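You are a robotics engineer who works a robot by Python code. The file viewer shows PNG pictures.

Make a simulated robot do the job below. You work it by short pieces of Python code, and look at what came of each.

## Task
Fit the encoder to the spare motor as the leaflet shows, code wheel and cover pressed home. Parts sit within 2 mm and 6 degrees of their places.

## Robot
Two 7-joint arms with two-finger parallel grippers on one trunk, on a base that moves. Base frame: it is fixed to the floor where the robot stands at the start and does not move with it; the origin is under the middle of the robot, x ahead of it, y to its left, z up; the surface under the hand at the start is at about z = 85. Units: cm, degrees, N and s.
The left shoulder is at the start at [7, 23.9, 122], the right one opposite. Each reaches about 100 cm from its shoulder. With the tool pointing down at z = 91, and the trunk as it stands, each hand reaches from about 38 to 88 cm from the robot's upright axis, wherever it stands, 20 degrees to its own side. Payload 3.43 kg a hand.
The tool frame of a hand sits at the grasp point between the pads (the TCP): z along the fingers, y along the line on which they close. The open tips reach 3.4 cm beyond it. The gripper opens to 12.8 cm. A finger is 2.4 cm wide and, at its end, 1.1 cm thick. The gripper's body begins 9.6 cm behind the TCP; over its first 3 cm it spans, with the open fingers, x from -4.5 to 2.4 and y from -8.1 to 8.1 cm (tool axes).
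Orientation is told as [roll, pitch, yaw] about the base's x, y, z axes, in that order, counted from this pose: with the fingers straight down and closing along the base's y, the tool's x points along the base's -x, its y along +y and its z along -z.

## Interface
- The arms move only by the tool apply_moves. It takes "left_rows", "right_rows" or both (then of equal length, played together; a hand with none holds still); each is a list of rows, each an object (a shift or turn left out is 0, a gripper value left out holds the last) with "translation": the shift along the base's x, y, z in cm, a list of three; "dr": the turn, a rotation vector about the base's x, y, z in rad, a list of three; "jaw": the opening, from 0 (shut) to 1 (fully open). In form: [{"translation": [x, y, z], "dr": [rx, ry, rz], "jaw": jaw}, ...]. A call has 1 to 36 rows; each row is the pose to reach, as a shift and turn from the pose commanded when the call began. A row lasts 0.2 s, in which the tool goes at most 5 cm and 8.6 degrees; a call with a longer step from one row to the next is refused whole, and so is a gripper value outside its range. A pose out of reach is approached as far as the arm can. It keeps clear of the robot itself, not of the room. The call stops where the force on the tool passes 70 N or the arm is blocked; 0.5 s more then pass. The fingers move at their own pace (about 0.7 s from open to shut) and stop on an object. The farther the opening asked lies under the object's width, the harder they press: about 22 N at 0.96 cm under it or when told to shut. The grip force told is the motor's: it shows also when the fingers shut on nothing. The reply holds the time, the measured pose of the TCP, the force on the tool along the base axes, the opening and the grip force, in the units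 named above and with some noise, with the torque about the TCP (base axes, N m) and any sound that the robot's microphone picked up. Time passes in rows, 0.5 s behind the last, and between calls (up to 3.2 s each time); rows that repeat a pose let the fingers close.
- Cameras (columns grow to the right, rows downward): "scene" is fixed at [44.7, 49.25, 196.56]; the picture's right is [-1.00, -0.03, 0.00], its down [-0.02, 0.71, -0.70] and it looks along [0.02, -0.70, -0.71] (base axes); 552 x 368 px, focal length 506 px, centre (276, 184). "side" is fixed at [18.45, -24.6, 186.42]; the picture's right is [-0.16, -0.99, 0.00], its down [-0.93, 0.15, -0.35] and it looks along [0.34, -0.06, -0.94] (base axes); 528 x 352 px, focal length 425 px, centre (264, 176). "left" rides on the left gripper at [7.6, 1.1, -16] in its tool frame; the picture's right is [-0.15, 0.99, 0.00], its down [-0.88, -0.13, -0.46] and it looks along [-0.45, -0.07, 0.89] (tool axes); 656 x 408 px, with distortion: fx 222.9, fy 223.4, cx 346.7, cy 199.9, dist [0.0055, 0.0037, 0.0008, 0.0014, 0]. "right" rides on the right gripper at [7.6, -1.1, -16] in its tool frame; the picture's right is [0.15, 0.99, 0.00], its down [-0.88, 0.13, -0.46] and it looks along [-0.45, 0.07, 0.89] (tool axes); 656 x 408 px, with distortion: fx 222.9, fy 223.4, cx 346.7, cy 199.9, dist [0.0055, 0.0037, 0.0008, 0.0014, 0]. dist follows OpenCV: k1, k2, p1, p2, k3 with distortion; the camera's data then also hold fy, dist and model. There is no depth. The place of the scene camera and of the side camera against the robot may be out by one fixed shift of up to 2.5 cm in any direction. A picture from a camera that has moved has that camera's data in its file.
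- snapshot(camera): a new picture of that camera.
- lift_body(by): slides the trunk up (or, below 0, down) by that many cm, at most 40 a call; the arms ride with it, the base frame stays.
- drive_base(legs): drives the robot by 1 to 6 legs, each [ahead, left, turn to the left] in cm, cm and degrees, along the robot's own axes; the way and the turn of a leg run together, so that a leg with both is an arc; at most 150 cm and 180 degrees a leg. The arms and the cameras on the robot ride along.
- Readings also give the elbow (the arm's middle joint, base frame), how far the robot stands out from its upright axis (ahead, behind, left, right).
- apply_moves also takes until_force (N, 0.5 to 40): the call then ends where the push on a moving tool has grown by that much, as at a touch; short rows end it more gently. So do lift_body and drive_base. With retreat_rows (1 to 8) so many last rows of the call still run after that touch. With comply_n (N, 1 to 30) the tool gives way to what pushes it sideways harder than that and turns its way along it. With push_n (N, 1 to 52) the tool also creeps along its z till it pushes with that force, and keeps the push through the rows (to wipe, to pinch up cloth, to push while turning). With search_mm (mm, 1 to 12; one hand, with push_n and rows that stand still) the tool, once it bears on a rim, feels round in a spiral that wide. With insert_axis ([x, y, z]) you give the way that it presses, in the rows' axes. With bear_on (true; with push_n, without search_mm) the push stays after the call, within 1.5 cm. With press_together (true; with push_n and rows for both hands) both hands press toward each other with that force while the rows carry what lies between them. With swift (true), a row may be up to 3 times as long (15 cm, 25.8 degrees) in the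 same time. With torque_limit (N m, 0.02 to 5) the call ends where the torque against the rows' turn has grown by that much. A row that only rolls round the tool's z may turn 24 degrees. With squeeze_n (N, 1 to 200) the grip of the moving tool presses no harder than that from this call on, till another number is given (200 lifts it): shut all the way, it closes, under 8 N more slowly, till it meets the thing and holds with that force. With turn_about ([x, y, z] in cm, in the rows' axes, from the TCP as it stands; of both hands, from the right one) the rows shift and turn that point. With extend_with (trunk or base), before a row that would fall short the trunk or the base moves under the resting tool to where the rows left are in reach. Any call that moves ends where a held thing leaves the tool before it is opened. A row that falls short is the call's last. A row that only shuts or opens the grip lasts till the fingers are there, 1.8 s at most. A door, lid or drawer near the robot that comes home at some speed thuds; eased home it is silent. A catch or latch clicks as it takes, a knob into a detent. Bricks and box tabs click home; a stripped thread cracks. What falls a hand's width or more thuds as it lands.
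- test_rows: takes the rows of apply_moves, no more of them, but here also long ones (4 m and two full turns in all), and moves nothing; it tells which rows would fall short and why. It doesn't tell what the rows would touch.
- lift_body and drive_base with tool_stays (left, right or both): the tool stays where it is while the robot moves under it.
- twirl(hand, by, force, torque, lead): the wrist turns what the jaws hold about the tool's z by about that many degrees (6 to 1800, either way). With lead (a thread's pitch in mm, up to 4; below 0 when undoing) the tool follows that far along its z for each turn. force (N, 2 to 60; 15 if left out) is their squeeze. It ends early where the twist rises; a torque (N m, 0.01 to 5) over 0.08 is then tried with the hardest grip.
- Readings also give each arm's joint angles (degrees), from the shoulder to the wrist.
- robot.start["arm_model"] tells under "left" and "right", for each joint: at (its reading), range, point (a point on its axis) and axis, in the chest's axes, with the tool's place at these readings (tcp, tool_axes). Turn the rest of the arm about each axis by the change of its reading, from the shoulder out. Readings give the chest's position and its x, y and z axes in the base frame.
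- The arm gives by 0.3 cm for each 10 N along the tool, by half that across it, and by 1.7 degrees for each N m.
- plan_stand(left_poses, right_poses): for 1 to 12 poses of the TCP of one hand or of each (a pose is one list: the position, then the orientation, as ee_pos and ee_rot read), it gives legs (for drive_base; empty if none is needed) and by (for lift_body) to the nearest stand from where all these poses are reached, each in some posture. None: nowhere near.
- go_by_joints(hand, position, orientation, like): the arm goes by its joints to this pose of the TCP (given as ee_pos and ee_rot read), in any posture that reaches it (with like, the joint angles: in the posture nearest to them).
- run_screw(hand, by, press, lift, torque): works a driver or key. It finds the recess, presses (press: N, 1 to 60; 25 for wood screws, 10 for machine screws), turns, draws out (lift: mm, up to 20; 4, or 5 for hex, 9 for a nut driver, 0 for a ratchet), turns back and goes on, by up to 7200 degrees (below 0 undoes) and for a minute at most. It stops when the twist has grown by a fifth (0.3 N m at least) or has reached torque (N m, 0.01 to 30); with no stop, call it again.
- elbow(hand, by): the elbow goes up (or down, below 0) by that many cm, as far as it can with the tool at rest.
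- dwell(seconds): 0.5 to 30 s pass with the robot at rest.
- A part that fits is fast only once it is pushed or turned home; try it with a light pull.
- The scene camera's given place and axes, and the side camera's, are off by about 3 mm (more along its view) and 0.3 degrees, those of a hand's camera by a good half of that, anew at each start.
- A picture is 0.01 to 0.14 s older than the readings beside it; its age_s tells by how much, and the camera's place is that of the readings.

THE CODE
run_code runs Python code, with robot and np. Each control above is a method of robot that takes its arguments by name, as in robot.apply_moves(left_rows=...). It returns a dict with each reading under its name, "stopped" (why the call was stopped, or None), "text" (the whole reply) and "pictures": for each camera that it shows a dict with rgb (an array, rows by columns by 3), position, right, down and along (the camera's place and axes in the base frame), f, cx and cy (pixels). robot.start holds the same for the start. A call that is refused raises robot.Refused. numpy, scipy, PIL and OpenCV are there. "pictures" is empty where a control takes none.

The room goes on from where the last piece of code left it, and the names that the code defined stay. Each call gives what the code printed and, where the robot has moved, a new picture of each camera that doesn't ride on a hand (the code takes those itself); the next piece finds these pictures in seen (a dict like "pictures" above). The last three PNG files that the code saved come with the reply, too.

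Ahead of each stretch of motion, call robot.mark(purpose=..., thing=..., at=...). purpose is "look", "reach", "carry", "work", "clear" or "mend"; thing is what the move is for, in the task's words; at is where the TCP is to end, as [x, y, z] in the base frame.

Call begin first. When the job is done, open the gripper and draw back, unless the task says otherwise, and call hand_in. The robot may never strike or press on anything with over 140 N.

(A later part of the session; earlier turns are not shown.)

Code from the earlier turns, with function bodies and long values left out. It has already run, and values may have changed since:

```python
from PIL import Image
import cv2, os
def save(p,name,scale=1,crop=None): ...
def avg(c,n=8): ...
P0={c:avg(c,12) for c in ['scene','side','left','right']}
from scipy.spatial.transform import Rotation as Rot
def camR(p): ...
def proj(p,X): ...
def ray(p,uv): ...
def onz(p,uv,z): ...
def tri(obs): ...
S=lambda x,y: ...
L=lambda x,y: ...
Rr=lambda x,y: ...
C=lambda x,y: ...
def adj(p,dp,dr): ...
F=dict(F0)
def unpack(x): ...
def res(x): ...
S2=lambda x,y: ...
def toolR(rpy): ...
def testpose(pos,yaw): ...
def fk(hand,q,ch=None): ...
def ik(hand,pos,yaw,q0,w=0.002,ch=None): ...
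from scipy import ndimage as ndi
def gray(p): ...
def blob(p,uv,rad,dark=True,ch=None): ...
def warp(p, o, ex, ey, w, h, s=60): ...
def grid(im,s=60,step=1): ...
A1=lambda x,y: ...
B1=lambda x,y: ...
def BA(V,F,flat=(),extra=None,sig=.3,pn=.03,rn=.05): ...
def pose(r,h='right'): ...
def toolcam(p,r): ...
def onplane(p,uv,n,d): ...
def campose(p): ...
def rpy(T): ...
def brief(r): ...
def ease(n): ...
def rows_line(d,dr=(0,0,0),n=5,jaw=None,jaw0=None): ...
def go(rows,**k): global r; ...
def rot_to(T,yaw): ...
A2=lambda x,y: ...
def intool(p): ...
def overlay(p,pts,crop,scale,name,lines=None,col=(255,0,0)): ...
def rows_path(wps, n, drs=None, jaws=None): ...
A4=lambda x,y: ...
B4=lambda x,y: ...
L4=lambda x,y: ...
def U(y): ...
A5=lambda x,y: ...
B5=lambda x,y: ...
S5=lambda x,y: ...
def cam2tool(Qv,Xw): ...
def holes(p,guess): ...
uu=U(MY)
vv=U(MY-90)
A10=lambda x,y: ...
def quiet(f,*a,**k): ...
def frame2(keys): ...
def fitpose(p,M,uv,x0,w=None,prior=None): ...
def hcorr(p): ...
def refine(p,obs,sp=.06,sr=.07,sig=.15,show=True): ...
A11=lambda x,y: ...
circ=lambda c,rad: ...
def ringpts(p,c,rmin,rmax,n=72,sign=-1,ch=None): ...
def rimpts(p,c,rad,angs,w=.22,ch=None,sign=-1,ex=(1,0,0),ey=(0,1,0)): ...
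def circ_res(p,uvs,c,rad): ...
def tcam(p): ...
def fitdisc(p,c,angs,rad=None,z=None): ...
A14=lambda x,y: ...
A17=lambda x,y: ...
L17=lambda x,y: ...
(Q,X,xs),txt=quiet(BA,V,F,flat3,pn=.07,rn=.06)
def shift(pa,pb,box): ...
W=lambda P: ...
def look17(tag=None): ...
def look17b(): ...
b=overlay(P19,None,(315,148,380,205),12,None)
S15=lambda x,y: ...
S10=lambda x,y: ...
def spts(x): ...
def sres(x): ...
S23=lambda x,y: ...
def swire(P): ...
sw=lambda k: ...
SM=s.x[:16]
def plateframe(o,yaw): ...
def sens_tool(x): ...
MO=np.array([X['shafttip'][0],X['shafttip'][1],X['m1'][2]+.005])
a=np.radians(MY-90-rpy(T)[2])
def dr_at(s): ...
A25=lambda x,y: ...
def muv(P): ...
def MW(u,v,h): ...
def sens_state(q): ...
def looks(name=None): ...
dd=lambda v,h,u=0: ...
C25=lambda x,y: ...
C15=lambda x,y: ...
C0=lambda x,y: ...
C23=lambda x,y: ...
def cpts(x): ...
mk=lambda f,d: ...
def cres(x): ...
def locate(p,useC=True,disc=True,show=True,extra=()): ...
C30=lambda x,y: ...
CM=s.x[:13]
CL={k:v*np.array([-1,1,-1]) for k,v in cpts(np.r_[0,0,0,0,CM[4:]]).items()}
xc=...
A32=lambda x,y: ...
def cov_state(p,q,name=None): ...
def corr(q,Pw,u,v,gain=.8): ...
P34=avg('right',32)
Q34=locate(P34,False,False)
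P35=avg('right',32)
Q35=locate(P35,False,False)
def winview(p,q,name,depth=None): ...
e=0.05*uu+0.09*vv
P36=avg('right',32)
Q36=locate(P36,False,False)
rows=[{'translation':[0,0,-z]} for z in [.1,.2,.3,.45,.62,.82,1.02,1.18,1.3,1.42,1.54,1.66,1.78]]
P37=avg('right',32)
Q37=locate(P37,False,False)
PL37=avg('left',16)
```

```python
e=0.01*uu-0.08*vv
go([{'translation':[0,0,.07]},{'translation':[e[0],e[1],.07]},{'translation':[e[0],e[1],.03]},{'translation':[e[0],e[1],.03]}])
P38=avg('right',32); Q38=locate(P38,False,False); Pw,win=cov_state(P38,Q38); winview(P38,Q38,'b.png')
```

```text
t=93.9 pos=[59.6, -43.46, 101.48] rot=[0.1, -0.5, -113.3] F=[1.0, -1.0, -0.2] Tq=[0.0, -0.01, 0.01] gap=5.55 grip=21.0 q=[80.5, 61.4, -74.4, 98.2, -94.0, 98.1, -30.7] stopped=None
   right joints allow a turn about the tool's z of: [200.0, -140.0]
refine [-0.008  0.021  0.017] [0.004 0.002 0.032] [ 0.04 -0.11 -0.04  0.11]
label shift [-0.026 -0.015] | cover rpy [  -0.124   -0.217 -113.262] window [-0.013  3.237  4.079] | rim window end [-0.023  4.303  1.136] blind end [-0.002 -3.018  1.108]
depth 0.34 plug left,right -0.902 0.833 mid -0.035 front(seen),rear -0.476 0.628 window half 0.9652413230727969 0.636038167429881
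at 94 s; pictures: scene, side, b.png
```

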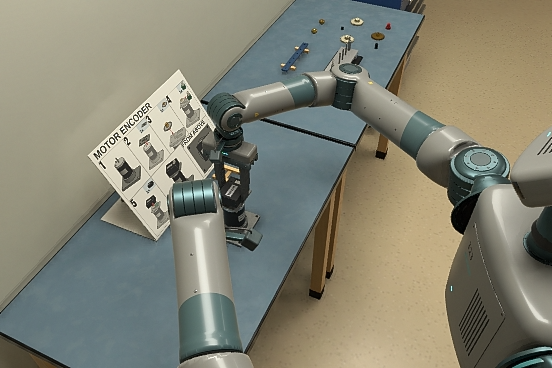

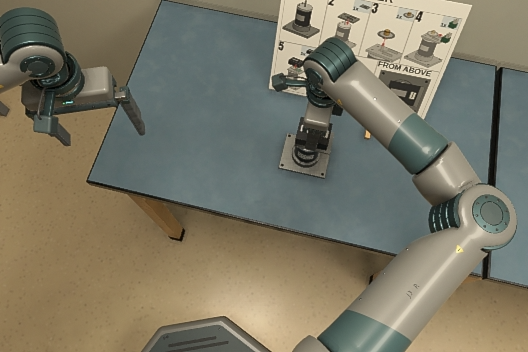

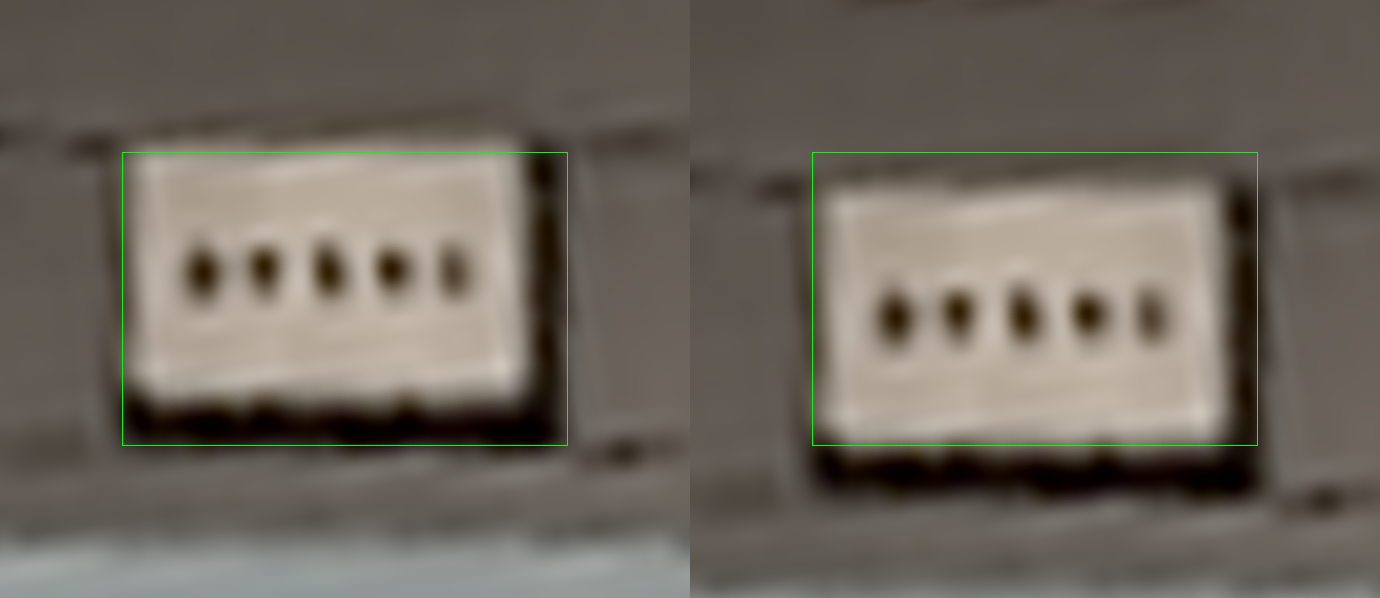

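```python
rows=[{'translation':[0,0,-z]} for z in [.12,.26,.42,.6,.78,.94,1.08,1.2,1.32,1.44,1.56]]
go(rows,until_force=6)
P39=avg('right',32); Q39=locate(P39,False,False); Pw,win=cov_state(P39,Q39,'a.png')
PL39=avg('left',16); save(PL39,'c.png',12,(45,135,160,220))
```

```text
t=96.8 pos=[59.46, -43.55, 100.42] rot=[0.1, -0.3, -113.3] F=[0.9, -0.2, 0.8] Tq=[0.1, 0.02, 0.01] gap=5.55 grip=21.0 q=[79.4, 61.5, -74.5, 98.2, -94.6, 96.9, -31.0] stopped=stopped in row 11 (right hand): the force on the tool changed by as much as was asked; the commanded pose now lies on the row's line, as far along as the tool got
   right joints allow a turn about the tool's z of: [200.0, -140.0]
   heard: snap
   stopped in row 11 (right hand): the force on the tool changed by as much as was asked; the commanded pose now lies on the row's line, as far along as the tool got
refine [-0.094 -0.076 -0.01 ] [-0.01   0.012 -0.001] [-0.03  0.02  0.01  0.  ]
label shift [-0.017 -0.008] | cover rpy [  -0.196   -0.122 -113.159] window [0.007 3.256 2.952] | rim window end [-0.004  4.317  0.007] blind end [ 0.003 -3.004 -0.009]
at 97 s; pictures: scene, side, a.png, c.png
```

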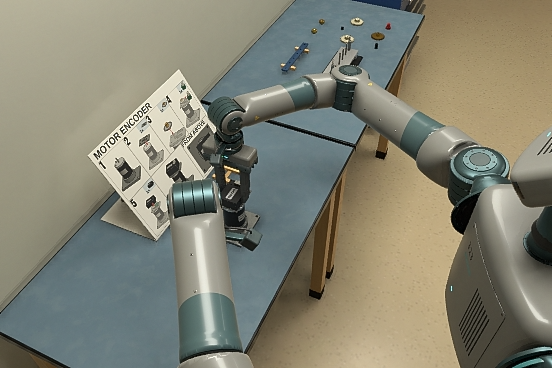

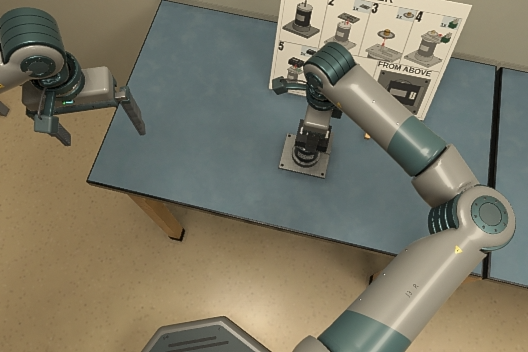

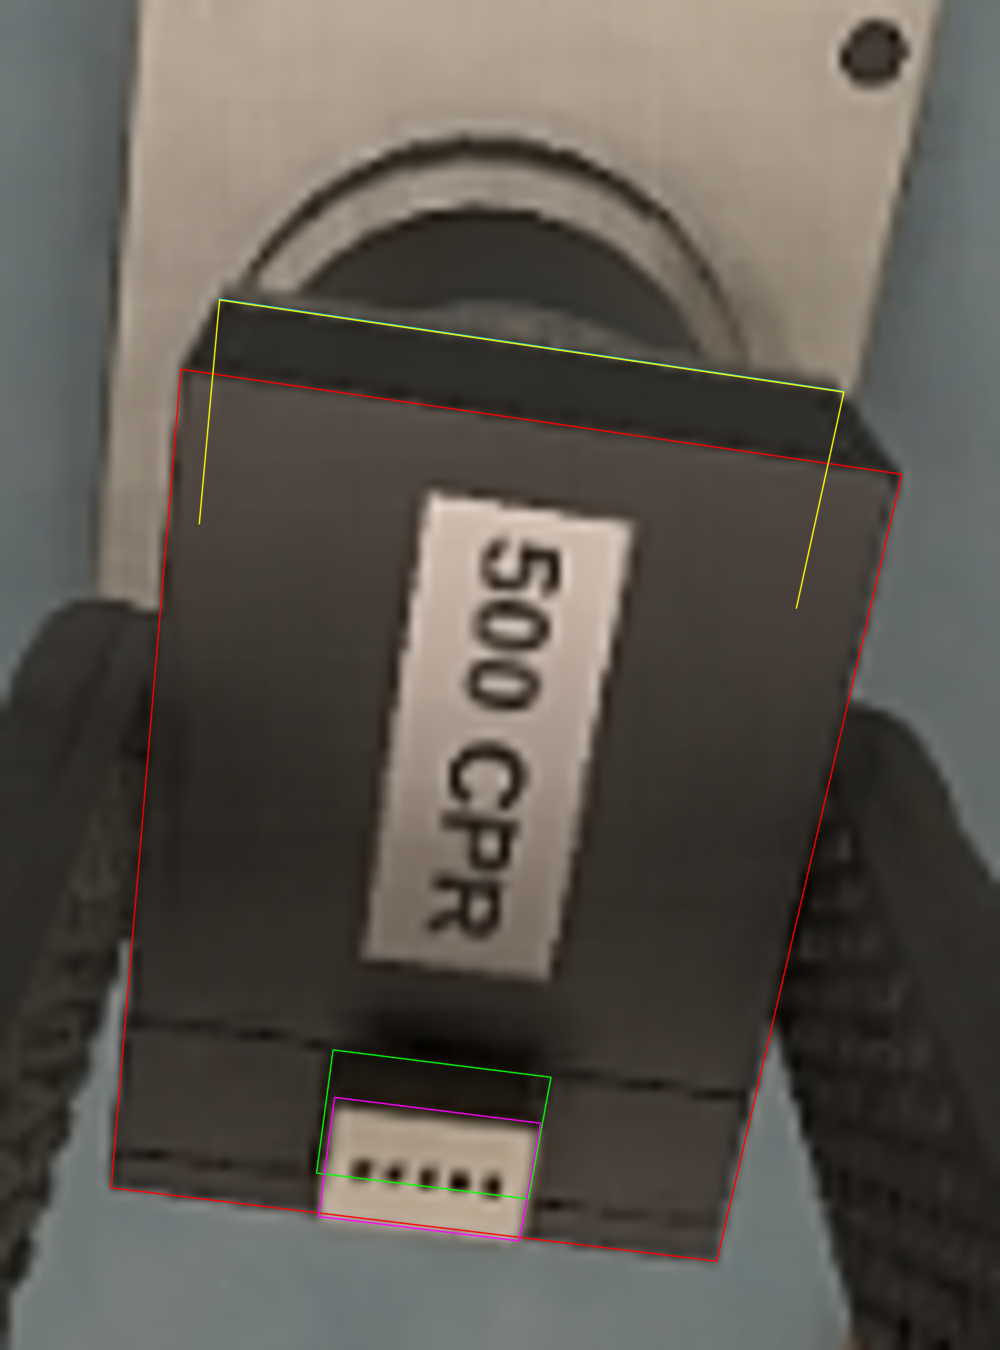

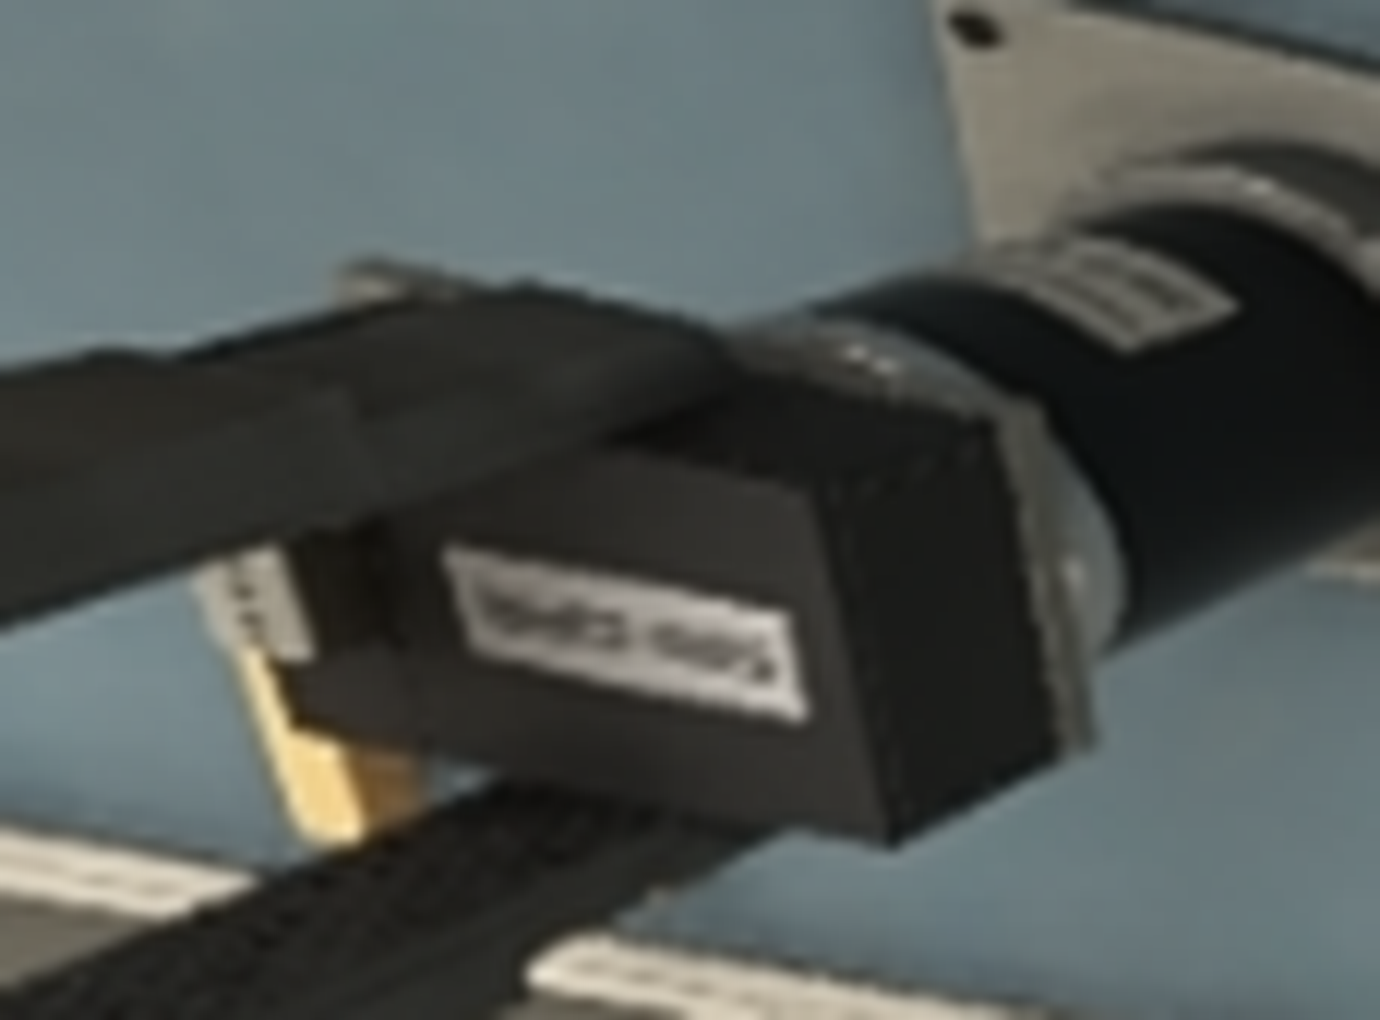

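```python
go([{'translation':[0,0,-z]} for z in [.2,.38,.48,.48,.48]])
P40=avg('right',16); Q40=locate(P40,False,False); Pw,win=cov_state(P40,Q40)
go([{'translation':[0,0,z]} for z in [.3,.55,.72,.72,.72]])
P41=avg('right',16); Q41=locate(P41,False,False); Pw,win=cov_state(P41,Q41)
```

```text
t=97.9 pos=[59.45, -43.56, 100.41] rot=[0.1, -0.3, -113.3] F=[-0.1, -0.5, 11.8] Tq=[0.13, 0.14, 0.0] gap=5.55 grip=21.3 q=[79.2, 61.4, -74.5, 97.9, -94.6, 96.7, -31.2] stopped=None
   right joints allow a turn about the tool's z of: [200.0, -140.0]
refine [-0.094 -0.069  0.016] [-0.007  0.012  0.012] [ 0.01 -0.02 -0.03  0.04]
label shift [-0.021 -0.031] | cover rpy [  -0.163   -0.077 -113.188] window [0.006 3.26  2.971] | rim window end [-0.004  4.319  0.025] blind end [ 0.007 -3.002  0.015]
t=99.1 pos=[59.48, -43.55, 100.56] rot=[-0.1, -0.5, -113.2] F=[-0.7, 0.1, -3.1] Tq=[0.02, 0.07, 0.04] gap=5.55 grip=21.0 q=[79.5, 61.3, -74.5, 98.1, -94.6, 97.2, -31.0] stopped=None
   right joints allow a turn about the tool's z of: [200.0, -140.0]
refine [-0.18  -0.073 -0.013] [-0.009  0.024  0.027] [-0.03 -0.06 -0.02  0.09]
label shift [-0.005 -0.03 ] | cover rpy [  -0.218   -0.337 -113.148] window [0.04  3.246 3.106] | rim window end [0.027 4.318 0.165] blind end [ 0.034 -3.003  0.122]
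at 99 s; pictures: scene, side
```

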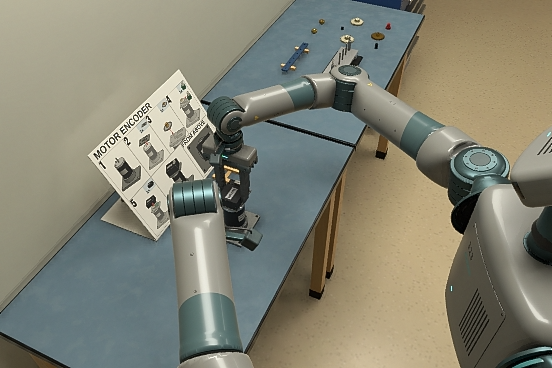

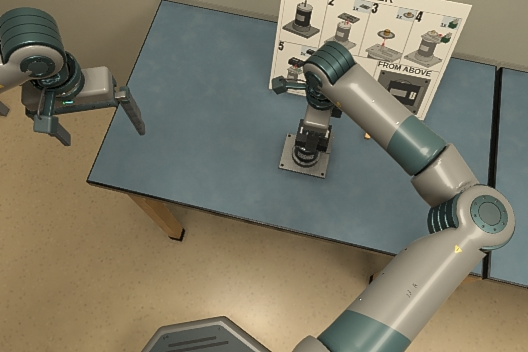

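```python
PL41=avg('left',24)
print('plate far corner',shift(PL39,PL41,(70,153,79,160)),'plate end',shift(PL39,PL41,(126,166,139,200)),'label',shift(PL39,PL41,(80,178,115,198)),'foot',shift(PL39,PL41,(120,130,135,143)))
a=overlay(PL39,None,(65,150,145,210),10,None); b=overlay(PL41,None,(65,150,145,210),10,None); Image.fromarray(np.hstack([a,b])).save('a.png')
go([{'translation':[0,0,-z]} for z in [.15,.32,.48,.48,.48]])
P42=avg('right',16); Q42=locate(P42,False,False); Pw,win=cov_state(P42,Q42)
```

```text
Traceback (most recent call last):
  File "code73", line 3, in <module>
    print('plate far corner',shift(PL39,PL41,(70,153,79,160)),'plate end',shift(PL39,PL41,(126,166,139,200)),'label',shift(PL39,PL41,(80,178,115,198)),'foot',shift(PL39,PL41,(120,130,135,143)))
                             ~~~~~^^^^^^^^^^^^^^^^^^^^^^^^^^^
  File "code39", line 20, in shift
    w=np.eye(2,3,dtype=np.float32); cc,w=cv2.findTransformECC(a,b,w,cv2.MOTION_TRANSLATION,(3,100,1e-6),None,1); return w[:,2],cc
                                         ~~~~~~~~~~~~~~~~~~~~^^^^^^^^^^^^^^^^^^^^^^^^^^^^^^^^^^^^^^^^^^^^^^^^^^
cv2.error: OpenCV(4.12.0) /io/opencv/modules/video/src/ecc.cpp:574: error: (-7:Iterations do not converge) NaN encountered. in function 'findTransformECC'
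at 99 s; pictures: none, as the robot has not moved
```

```python
a=overlay(PL39,None,(65,150,145,210),10,None); b=overlay(PL41,None,(65,150,145,210),10,None); Image.fromarray(np.hstack([a,b])).save('a.png')
for y in (175,182,189,195):
    print(y,gray(PL39)[y,126:142].round(0)); print(y,gray(PL41)[y,126:142].round(0))
print(gray(PL39)[157,69:80].round(0),gray(PL41)[157,69:80].round(0),gray(PL39)[159,69:80].round(0),gray(PL41)[159,69:80].round(0))
```

```text
175 [26. 25. 27. 53. 67. 66. 67. 71. 75. 59. 18. 16. 19. 19. 20. 20.]
175 [25. 25. 34. 70. 69. 64. 66. 73. 79. 79. 31. 13. 18. 19. 20. 20.]
182 [ 27.  27.  27.  28.  49.  79.  68.  89. 123. 104.  94.  93.  59.  22.  23.  26.]
182 [ 27.  26.  25.  29.  64.  67.  63.  69. 106. 105.  94.  94.  70.  24.  23.  26.]
189 [ 28.  28.  28.  28.  26.  34.  71.  68.  67.  86.  84.  79.  95. 107. 111. 113.]
189 [ 28.  28.  28.  27.  25.  39.  78.  67.  70.  91.  94.  80.  93. 106. 111. 112.]
195 [ 28.  29.  29.  28.  28.  28.  38.  66.  69.  68.  96. 113. 113. 113. 113. 111.]
195 [ 28.  28.  28.  28.  27.  26.  39.  68.  66.  69. 110. 113. 112. 111. 111. 111.]
[123. 122. 122. 118. 105.  90.  80.  74.  76.  81.  84.] [122. 123. 118. 101.  83.  80.  79.  82.  85.  94. 109.] [123. 124. 123. 120. 109. 108. 110. 108.  91.  69.  50.] [124. 124. 123. 116. 115. 117. 122. 133. 117.  77.  61.]
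at 99 s; pictures: a.png
```

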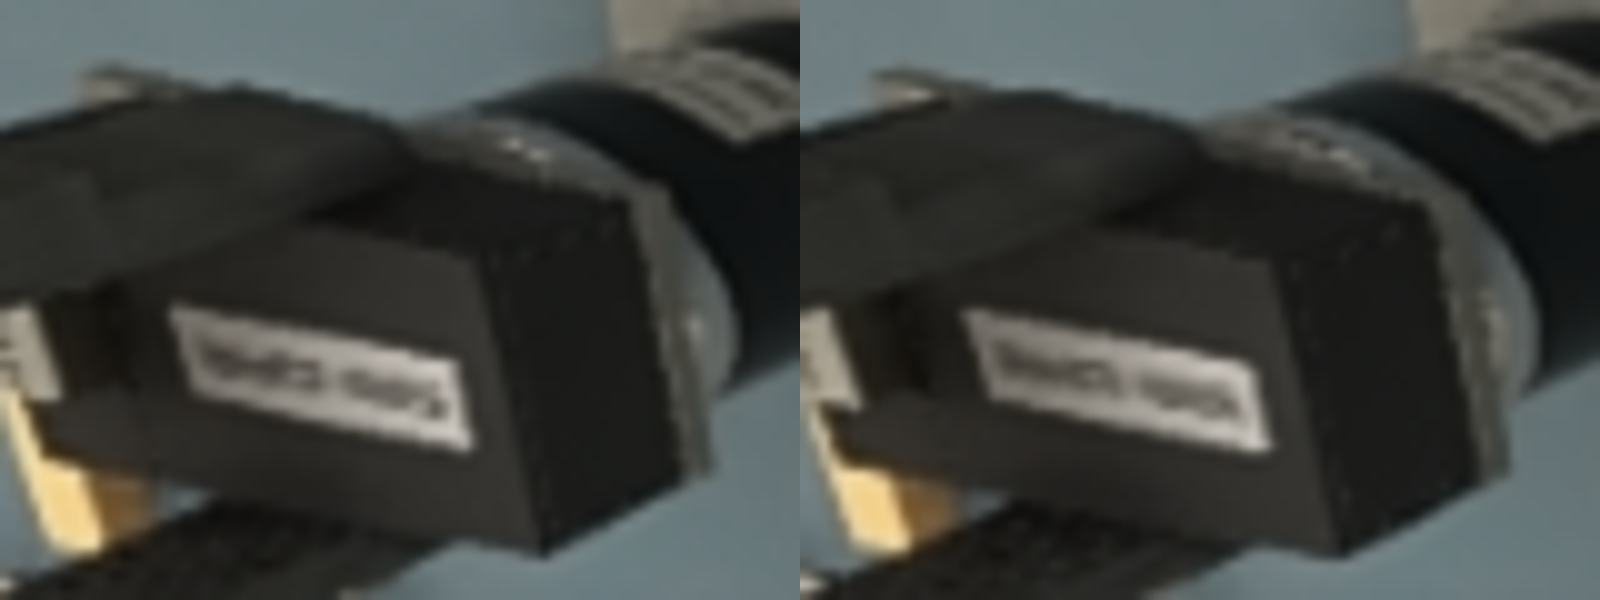

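```python
go([{'translation':[0,0,-z]} for z in [.15,.32,.45,.45,.45]])
P42=avg('right',16); Q42=locate(P42,False,False); Pw,win=cov_state(P42,Q42)
```

```text
t=100.2 pos=[59.59, -43.51, 100.47] rot=[0.1, -0.3, -113.3] F=[-0.8, -1.5, 2.3] Tq=[0.12, 0.04, 0.01] gap=5.55 grip=21.1 q=[79.3, 61.4, -74.4, 98.1, -94.7, 96.9, -31.1] stopped=None
   right joints allow a turn about the tool's z of: [200.0, -140.0]
refine [-0.021  0.064  0.008] [0.009 0.004 0.026] [ 0.02 -0.09 -0.03  0.07]
label shift [-0.018 -0.004] | cover rpy [  -0.224   -0.155 -113.166] window [0.037 3.264 2.987] | rim window end [0.024 4.327 0.043] blind end [ 0.032 -2.994  0.023]
at 100 s; pictures: scene, side
```

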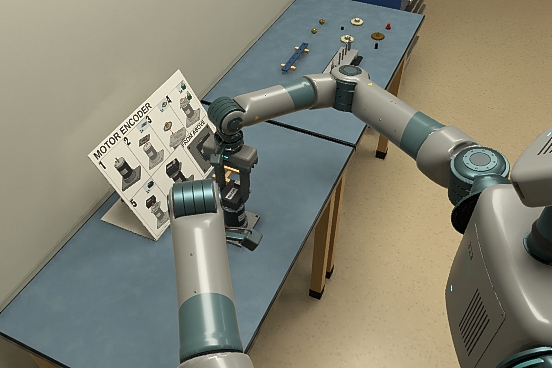

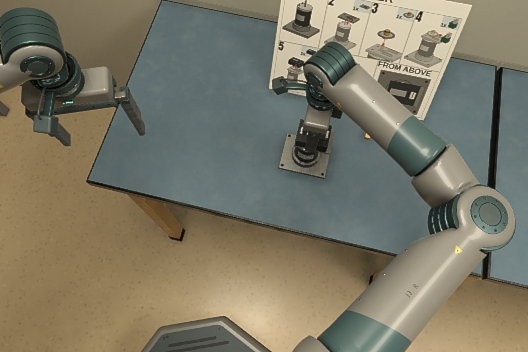

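```python
t,T=campose(Q42); e=6*vv-3*uu
robot.mark(purpose='clear',thing='encoder cover',at=list(t+e+[0,0,12]))
rows=[{'jaw':5.7/12.8},{'jaw':6.6/12.8},{'jaw':7.6/12.8,'translation':[0,0,.4]}]
for s_,z,j in [(0,1.6,8.6),(0,3.4,9.6),(.1,5.5,10.6),(.3,7.6,11.6),(.55,9.5,12.4),(.8,11,12.8),(.95,11.8,12.8),(1,12,12.8),(1,12,12.8)]:
    rows.append({'translation':[e[0]*s_,e[1]*s_,z],'jaw':j/12.8})
go(rows)
P43=avg('right',24); Q43=locate(P43,True,False)
PL43=avg('left',24); PS43=avg('side',8)
save(P43,'a.png',10,(325,50,435,170)); save(PL43,'b.png',10,(50,120,195,215))
```

```text
t=102.9 pos=[54.37, -48.05, 112.13] rot=[0.3, -0.1, -113.1] F=[0.3, 0.1, -0.1] Tq=[0.03, 0.02, 0.0] gap=12.8 grip=0.0 q=[88.3, 68.3, -68.6, 102.0, -87.0, 109.4, -32.8] stopped=None
   right joints allow a turn about the tool's z of: [200.0, -130.0]
refine [-0.097 -0.056 -0.119] [-0.02   0.03   0.004] [-0.13 -0.    0.08  0.06  0.02 -0.06]
at 103 s; pictures: scene, side, a.png, b.png
```

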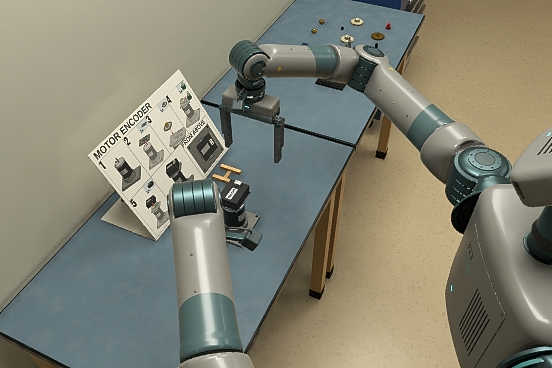

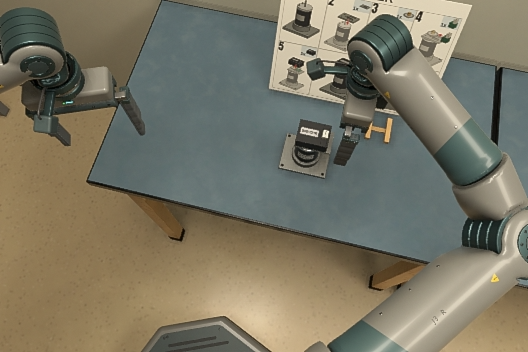

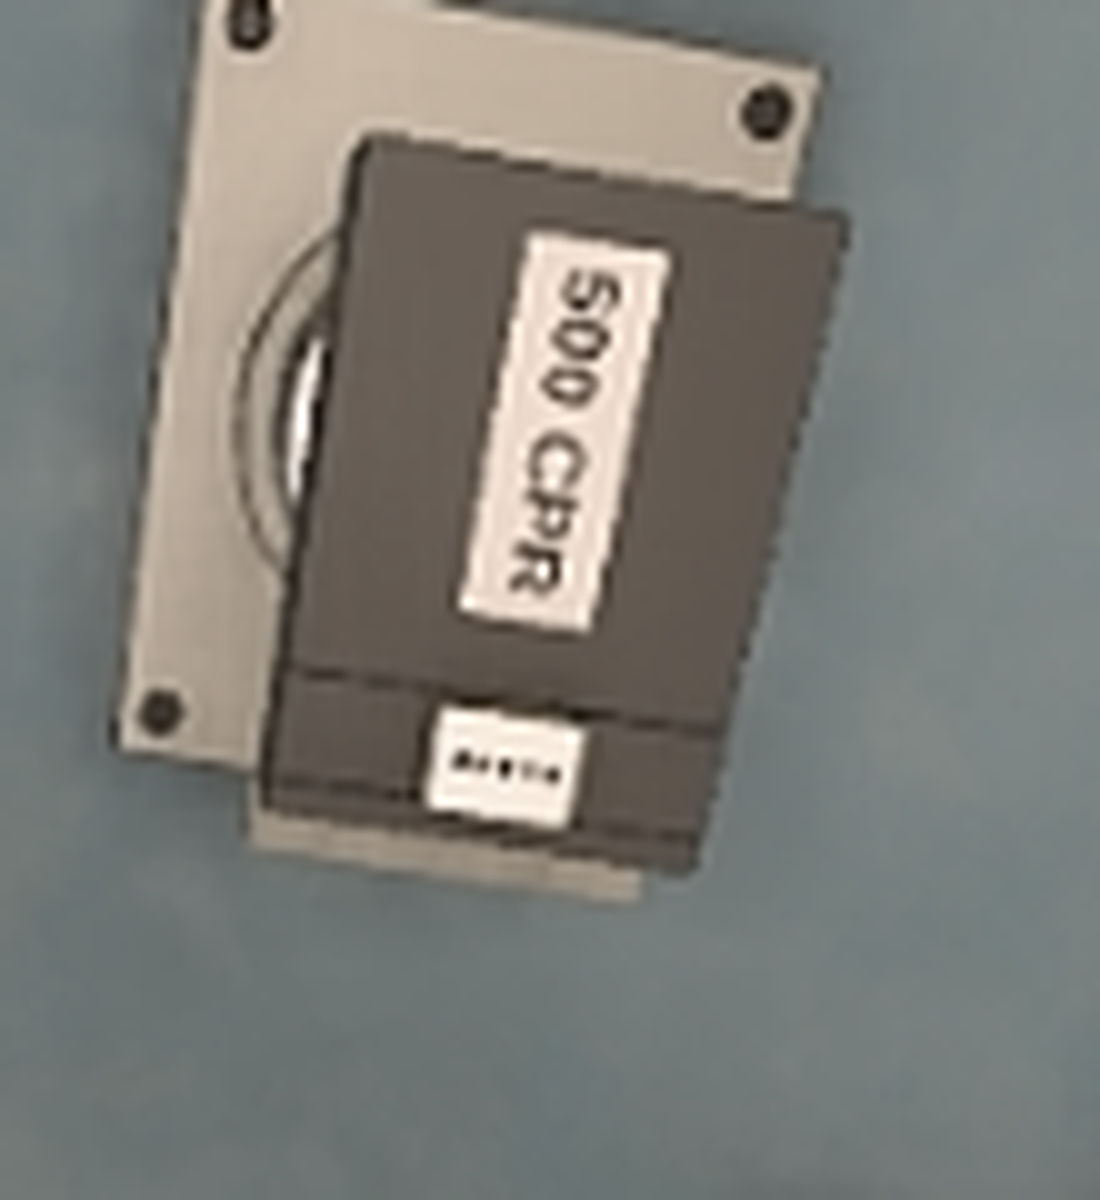

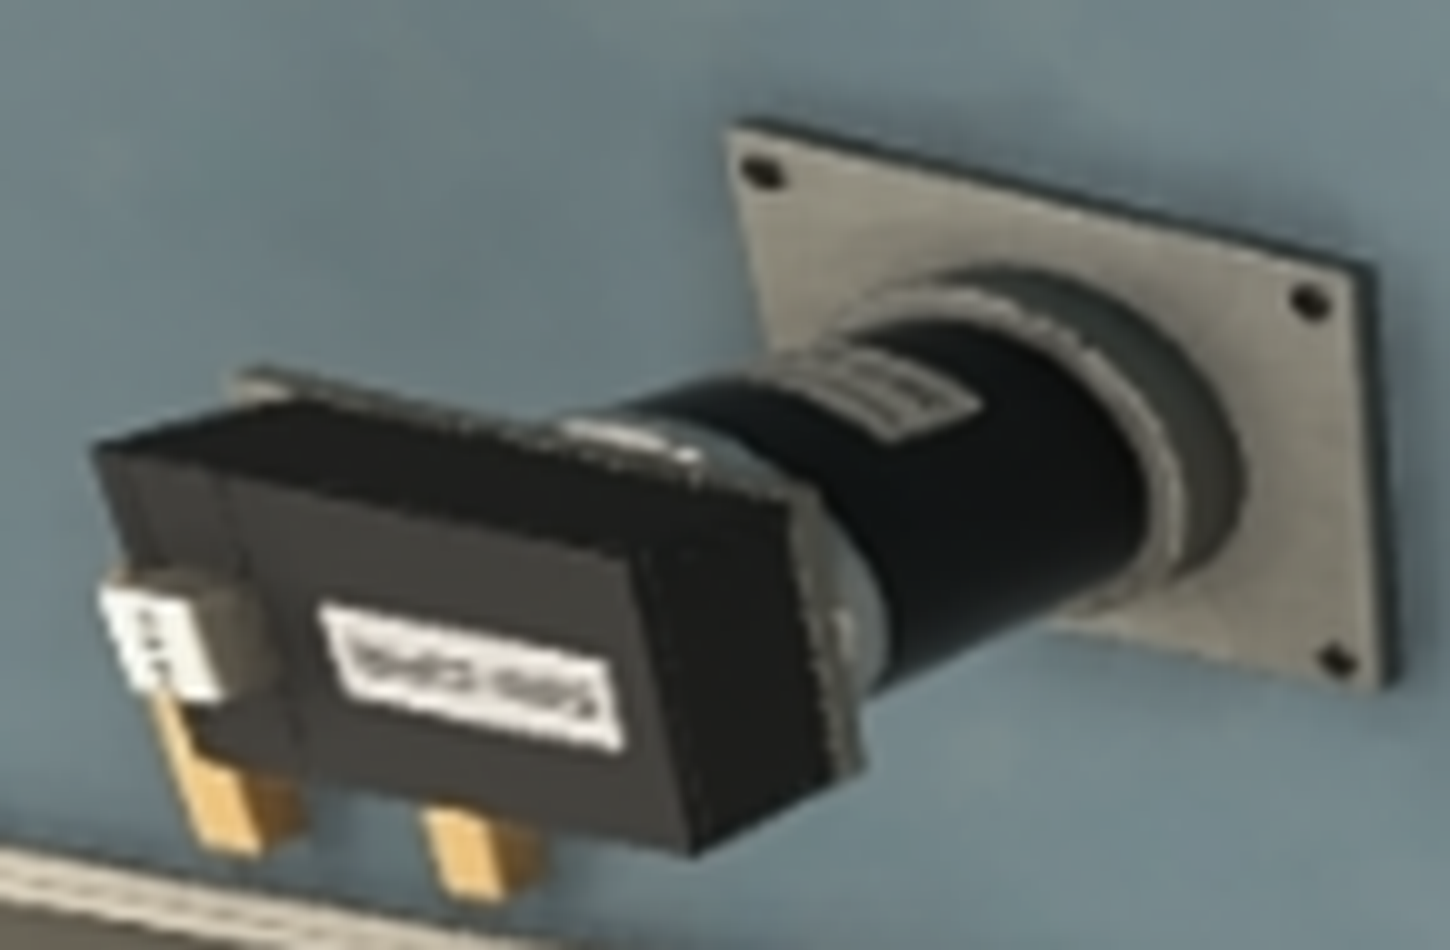

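```python
A43=lambda x,y:np.array([325+x/10,50+y/10]); L43=lambda x,y:np.array([50+x/10,120+y/10])
o43=np.mean([blob(PL43,F[k]['left'],3.5)-blob(P0['left'],F[k]['left'],3.5) for k in 'ACD'],0)
for n,a,b in [('cover blind near',(368,137),(627,560)),('cover blind far',(852,213),(695,858)),('cover window near',(272,806),(92,448)),('plug',(506,767),(157,645)),('plate end near',(250,848),(222,385))]:
    Xp,rs=tri([(Q43,A43(*a)),(Q['left'],L43(*b)-o43)]); print(n,muv(Xp).round(2),rs)
print('motor moved (px, side camera)',[ (blob(PS43,F[k]['side'],2.5)-blob(P0['side'],F[k]['side'],2.5)).round(2).tolist() for k in 'ACD'])
```

```text
cover blind near [-2.74 -2.96  2.85] [array([ 0.1, -0. ]), array([-0. , -0.1])]
cover blind far [ 2.76 -3.01  2.91] [array([ 0.1, -0. ]), array([-0. , -0.1])]
cover window near [-2.71  4.3   2.91] [array([-0.3,  0.1]), array([0.2, 0.2])]
plug [-0.01  3.28  3.82] [array([-0.1,  0. ]), array([0.1, 0.1])]
plate end near [-2.7   5.34  0.14] [array([ 0.3, -0.1]), array([-0.2, -0.2])]
motor moved (px, side camera) [[0.01, -0.01], [-0.02, -0.04], [-0.0, -0.0]]
at 103 s; pictures: none, as the robot has not moved
```

Request:
hand_in()

```text
Handed in.
```

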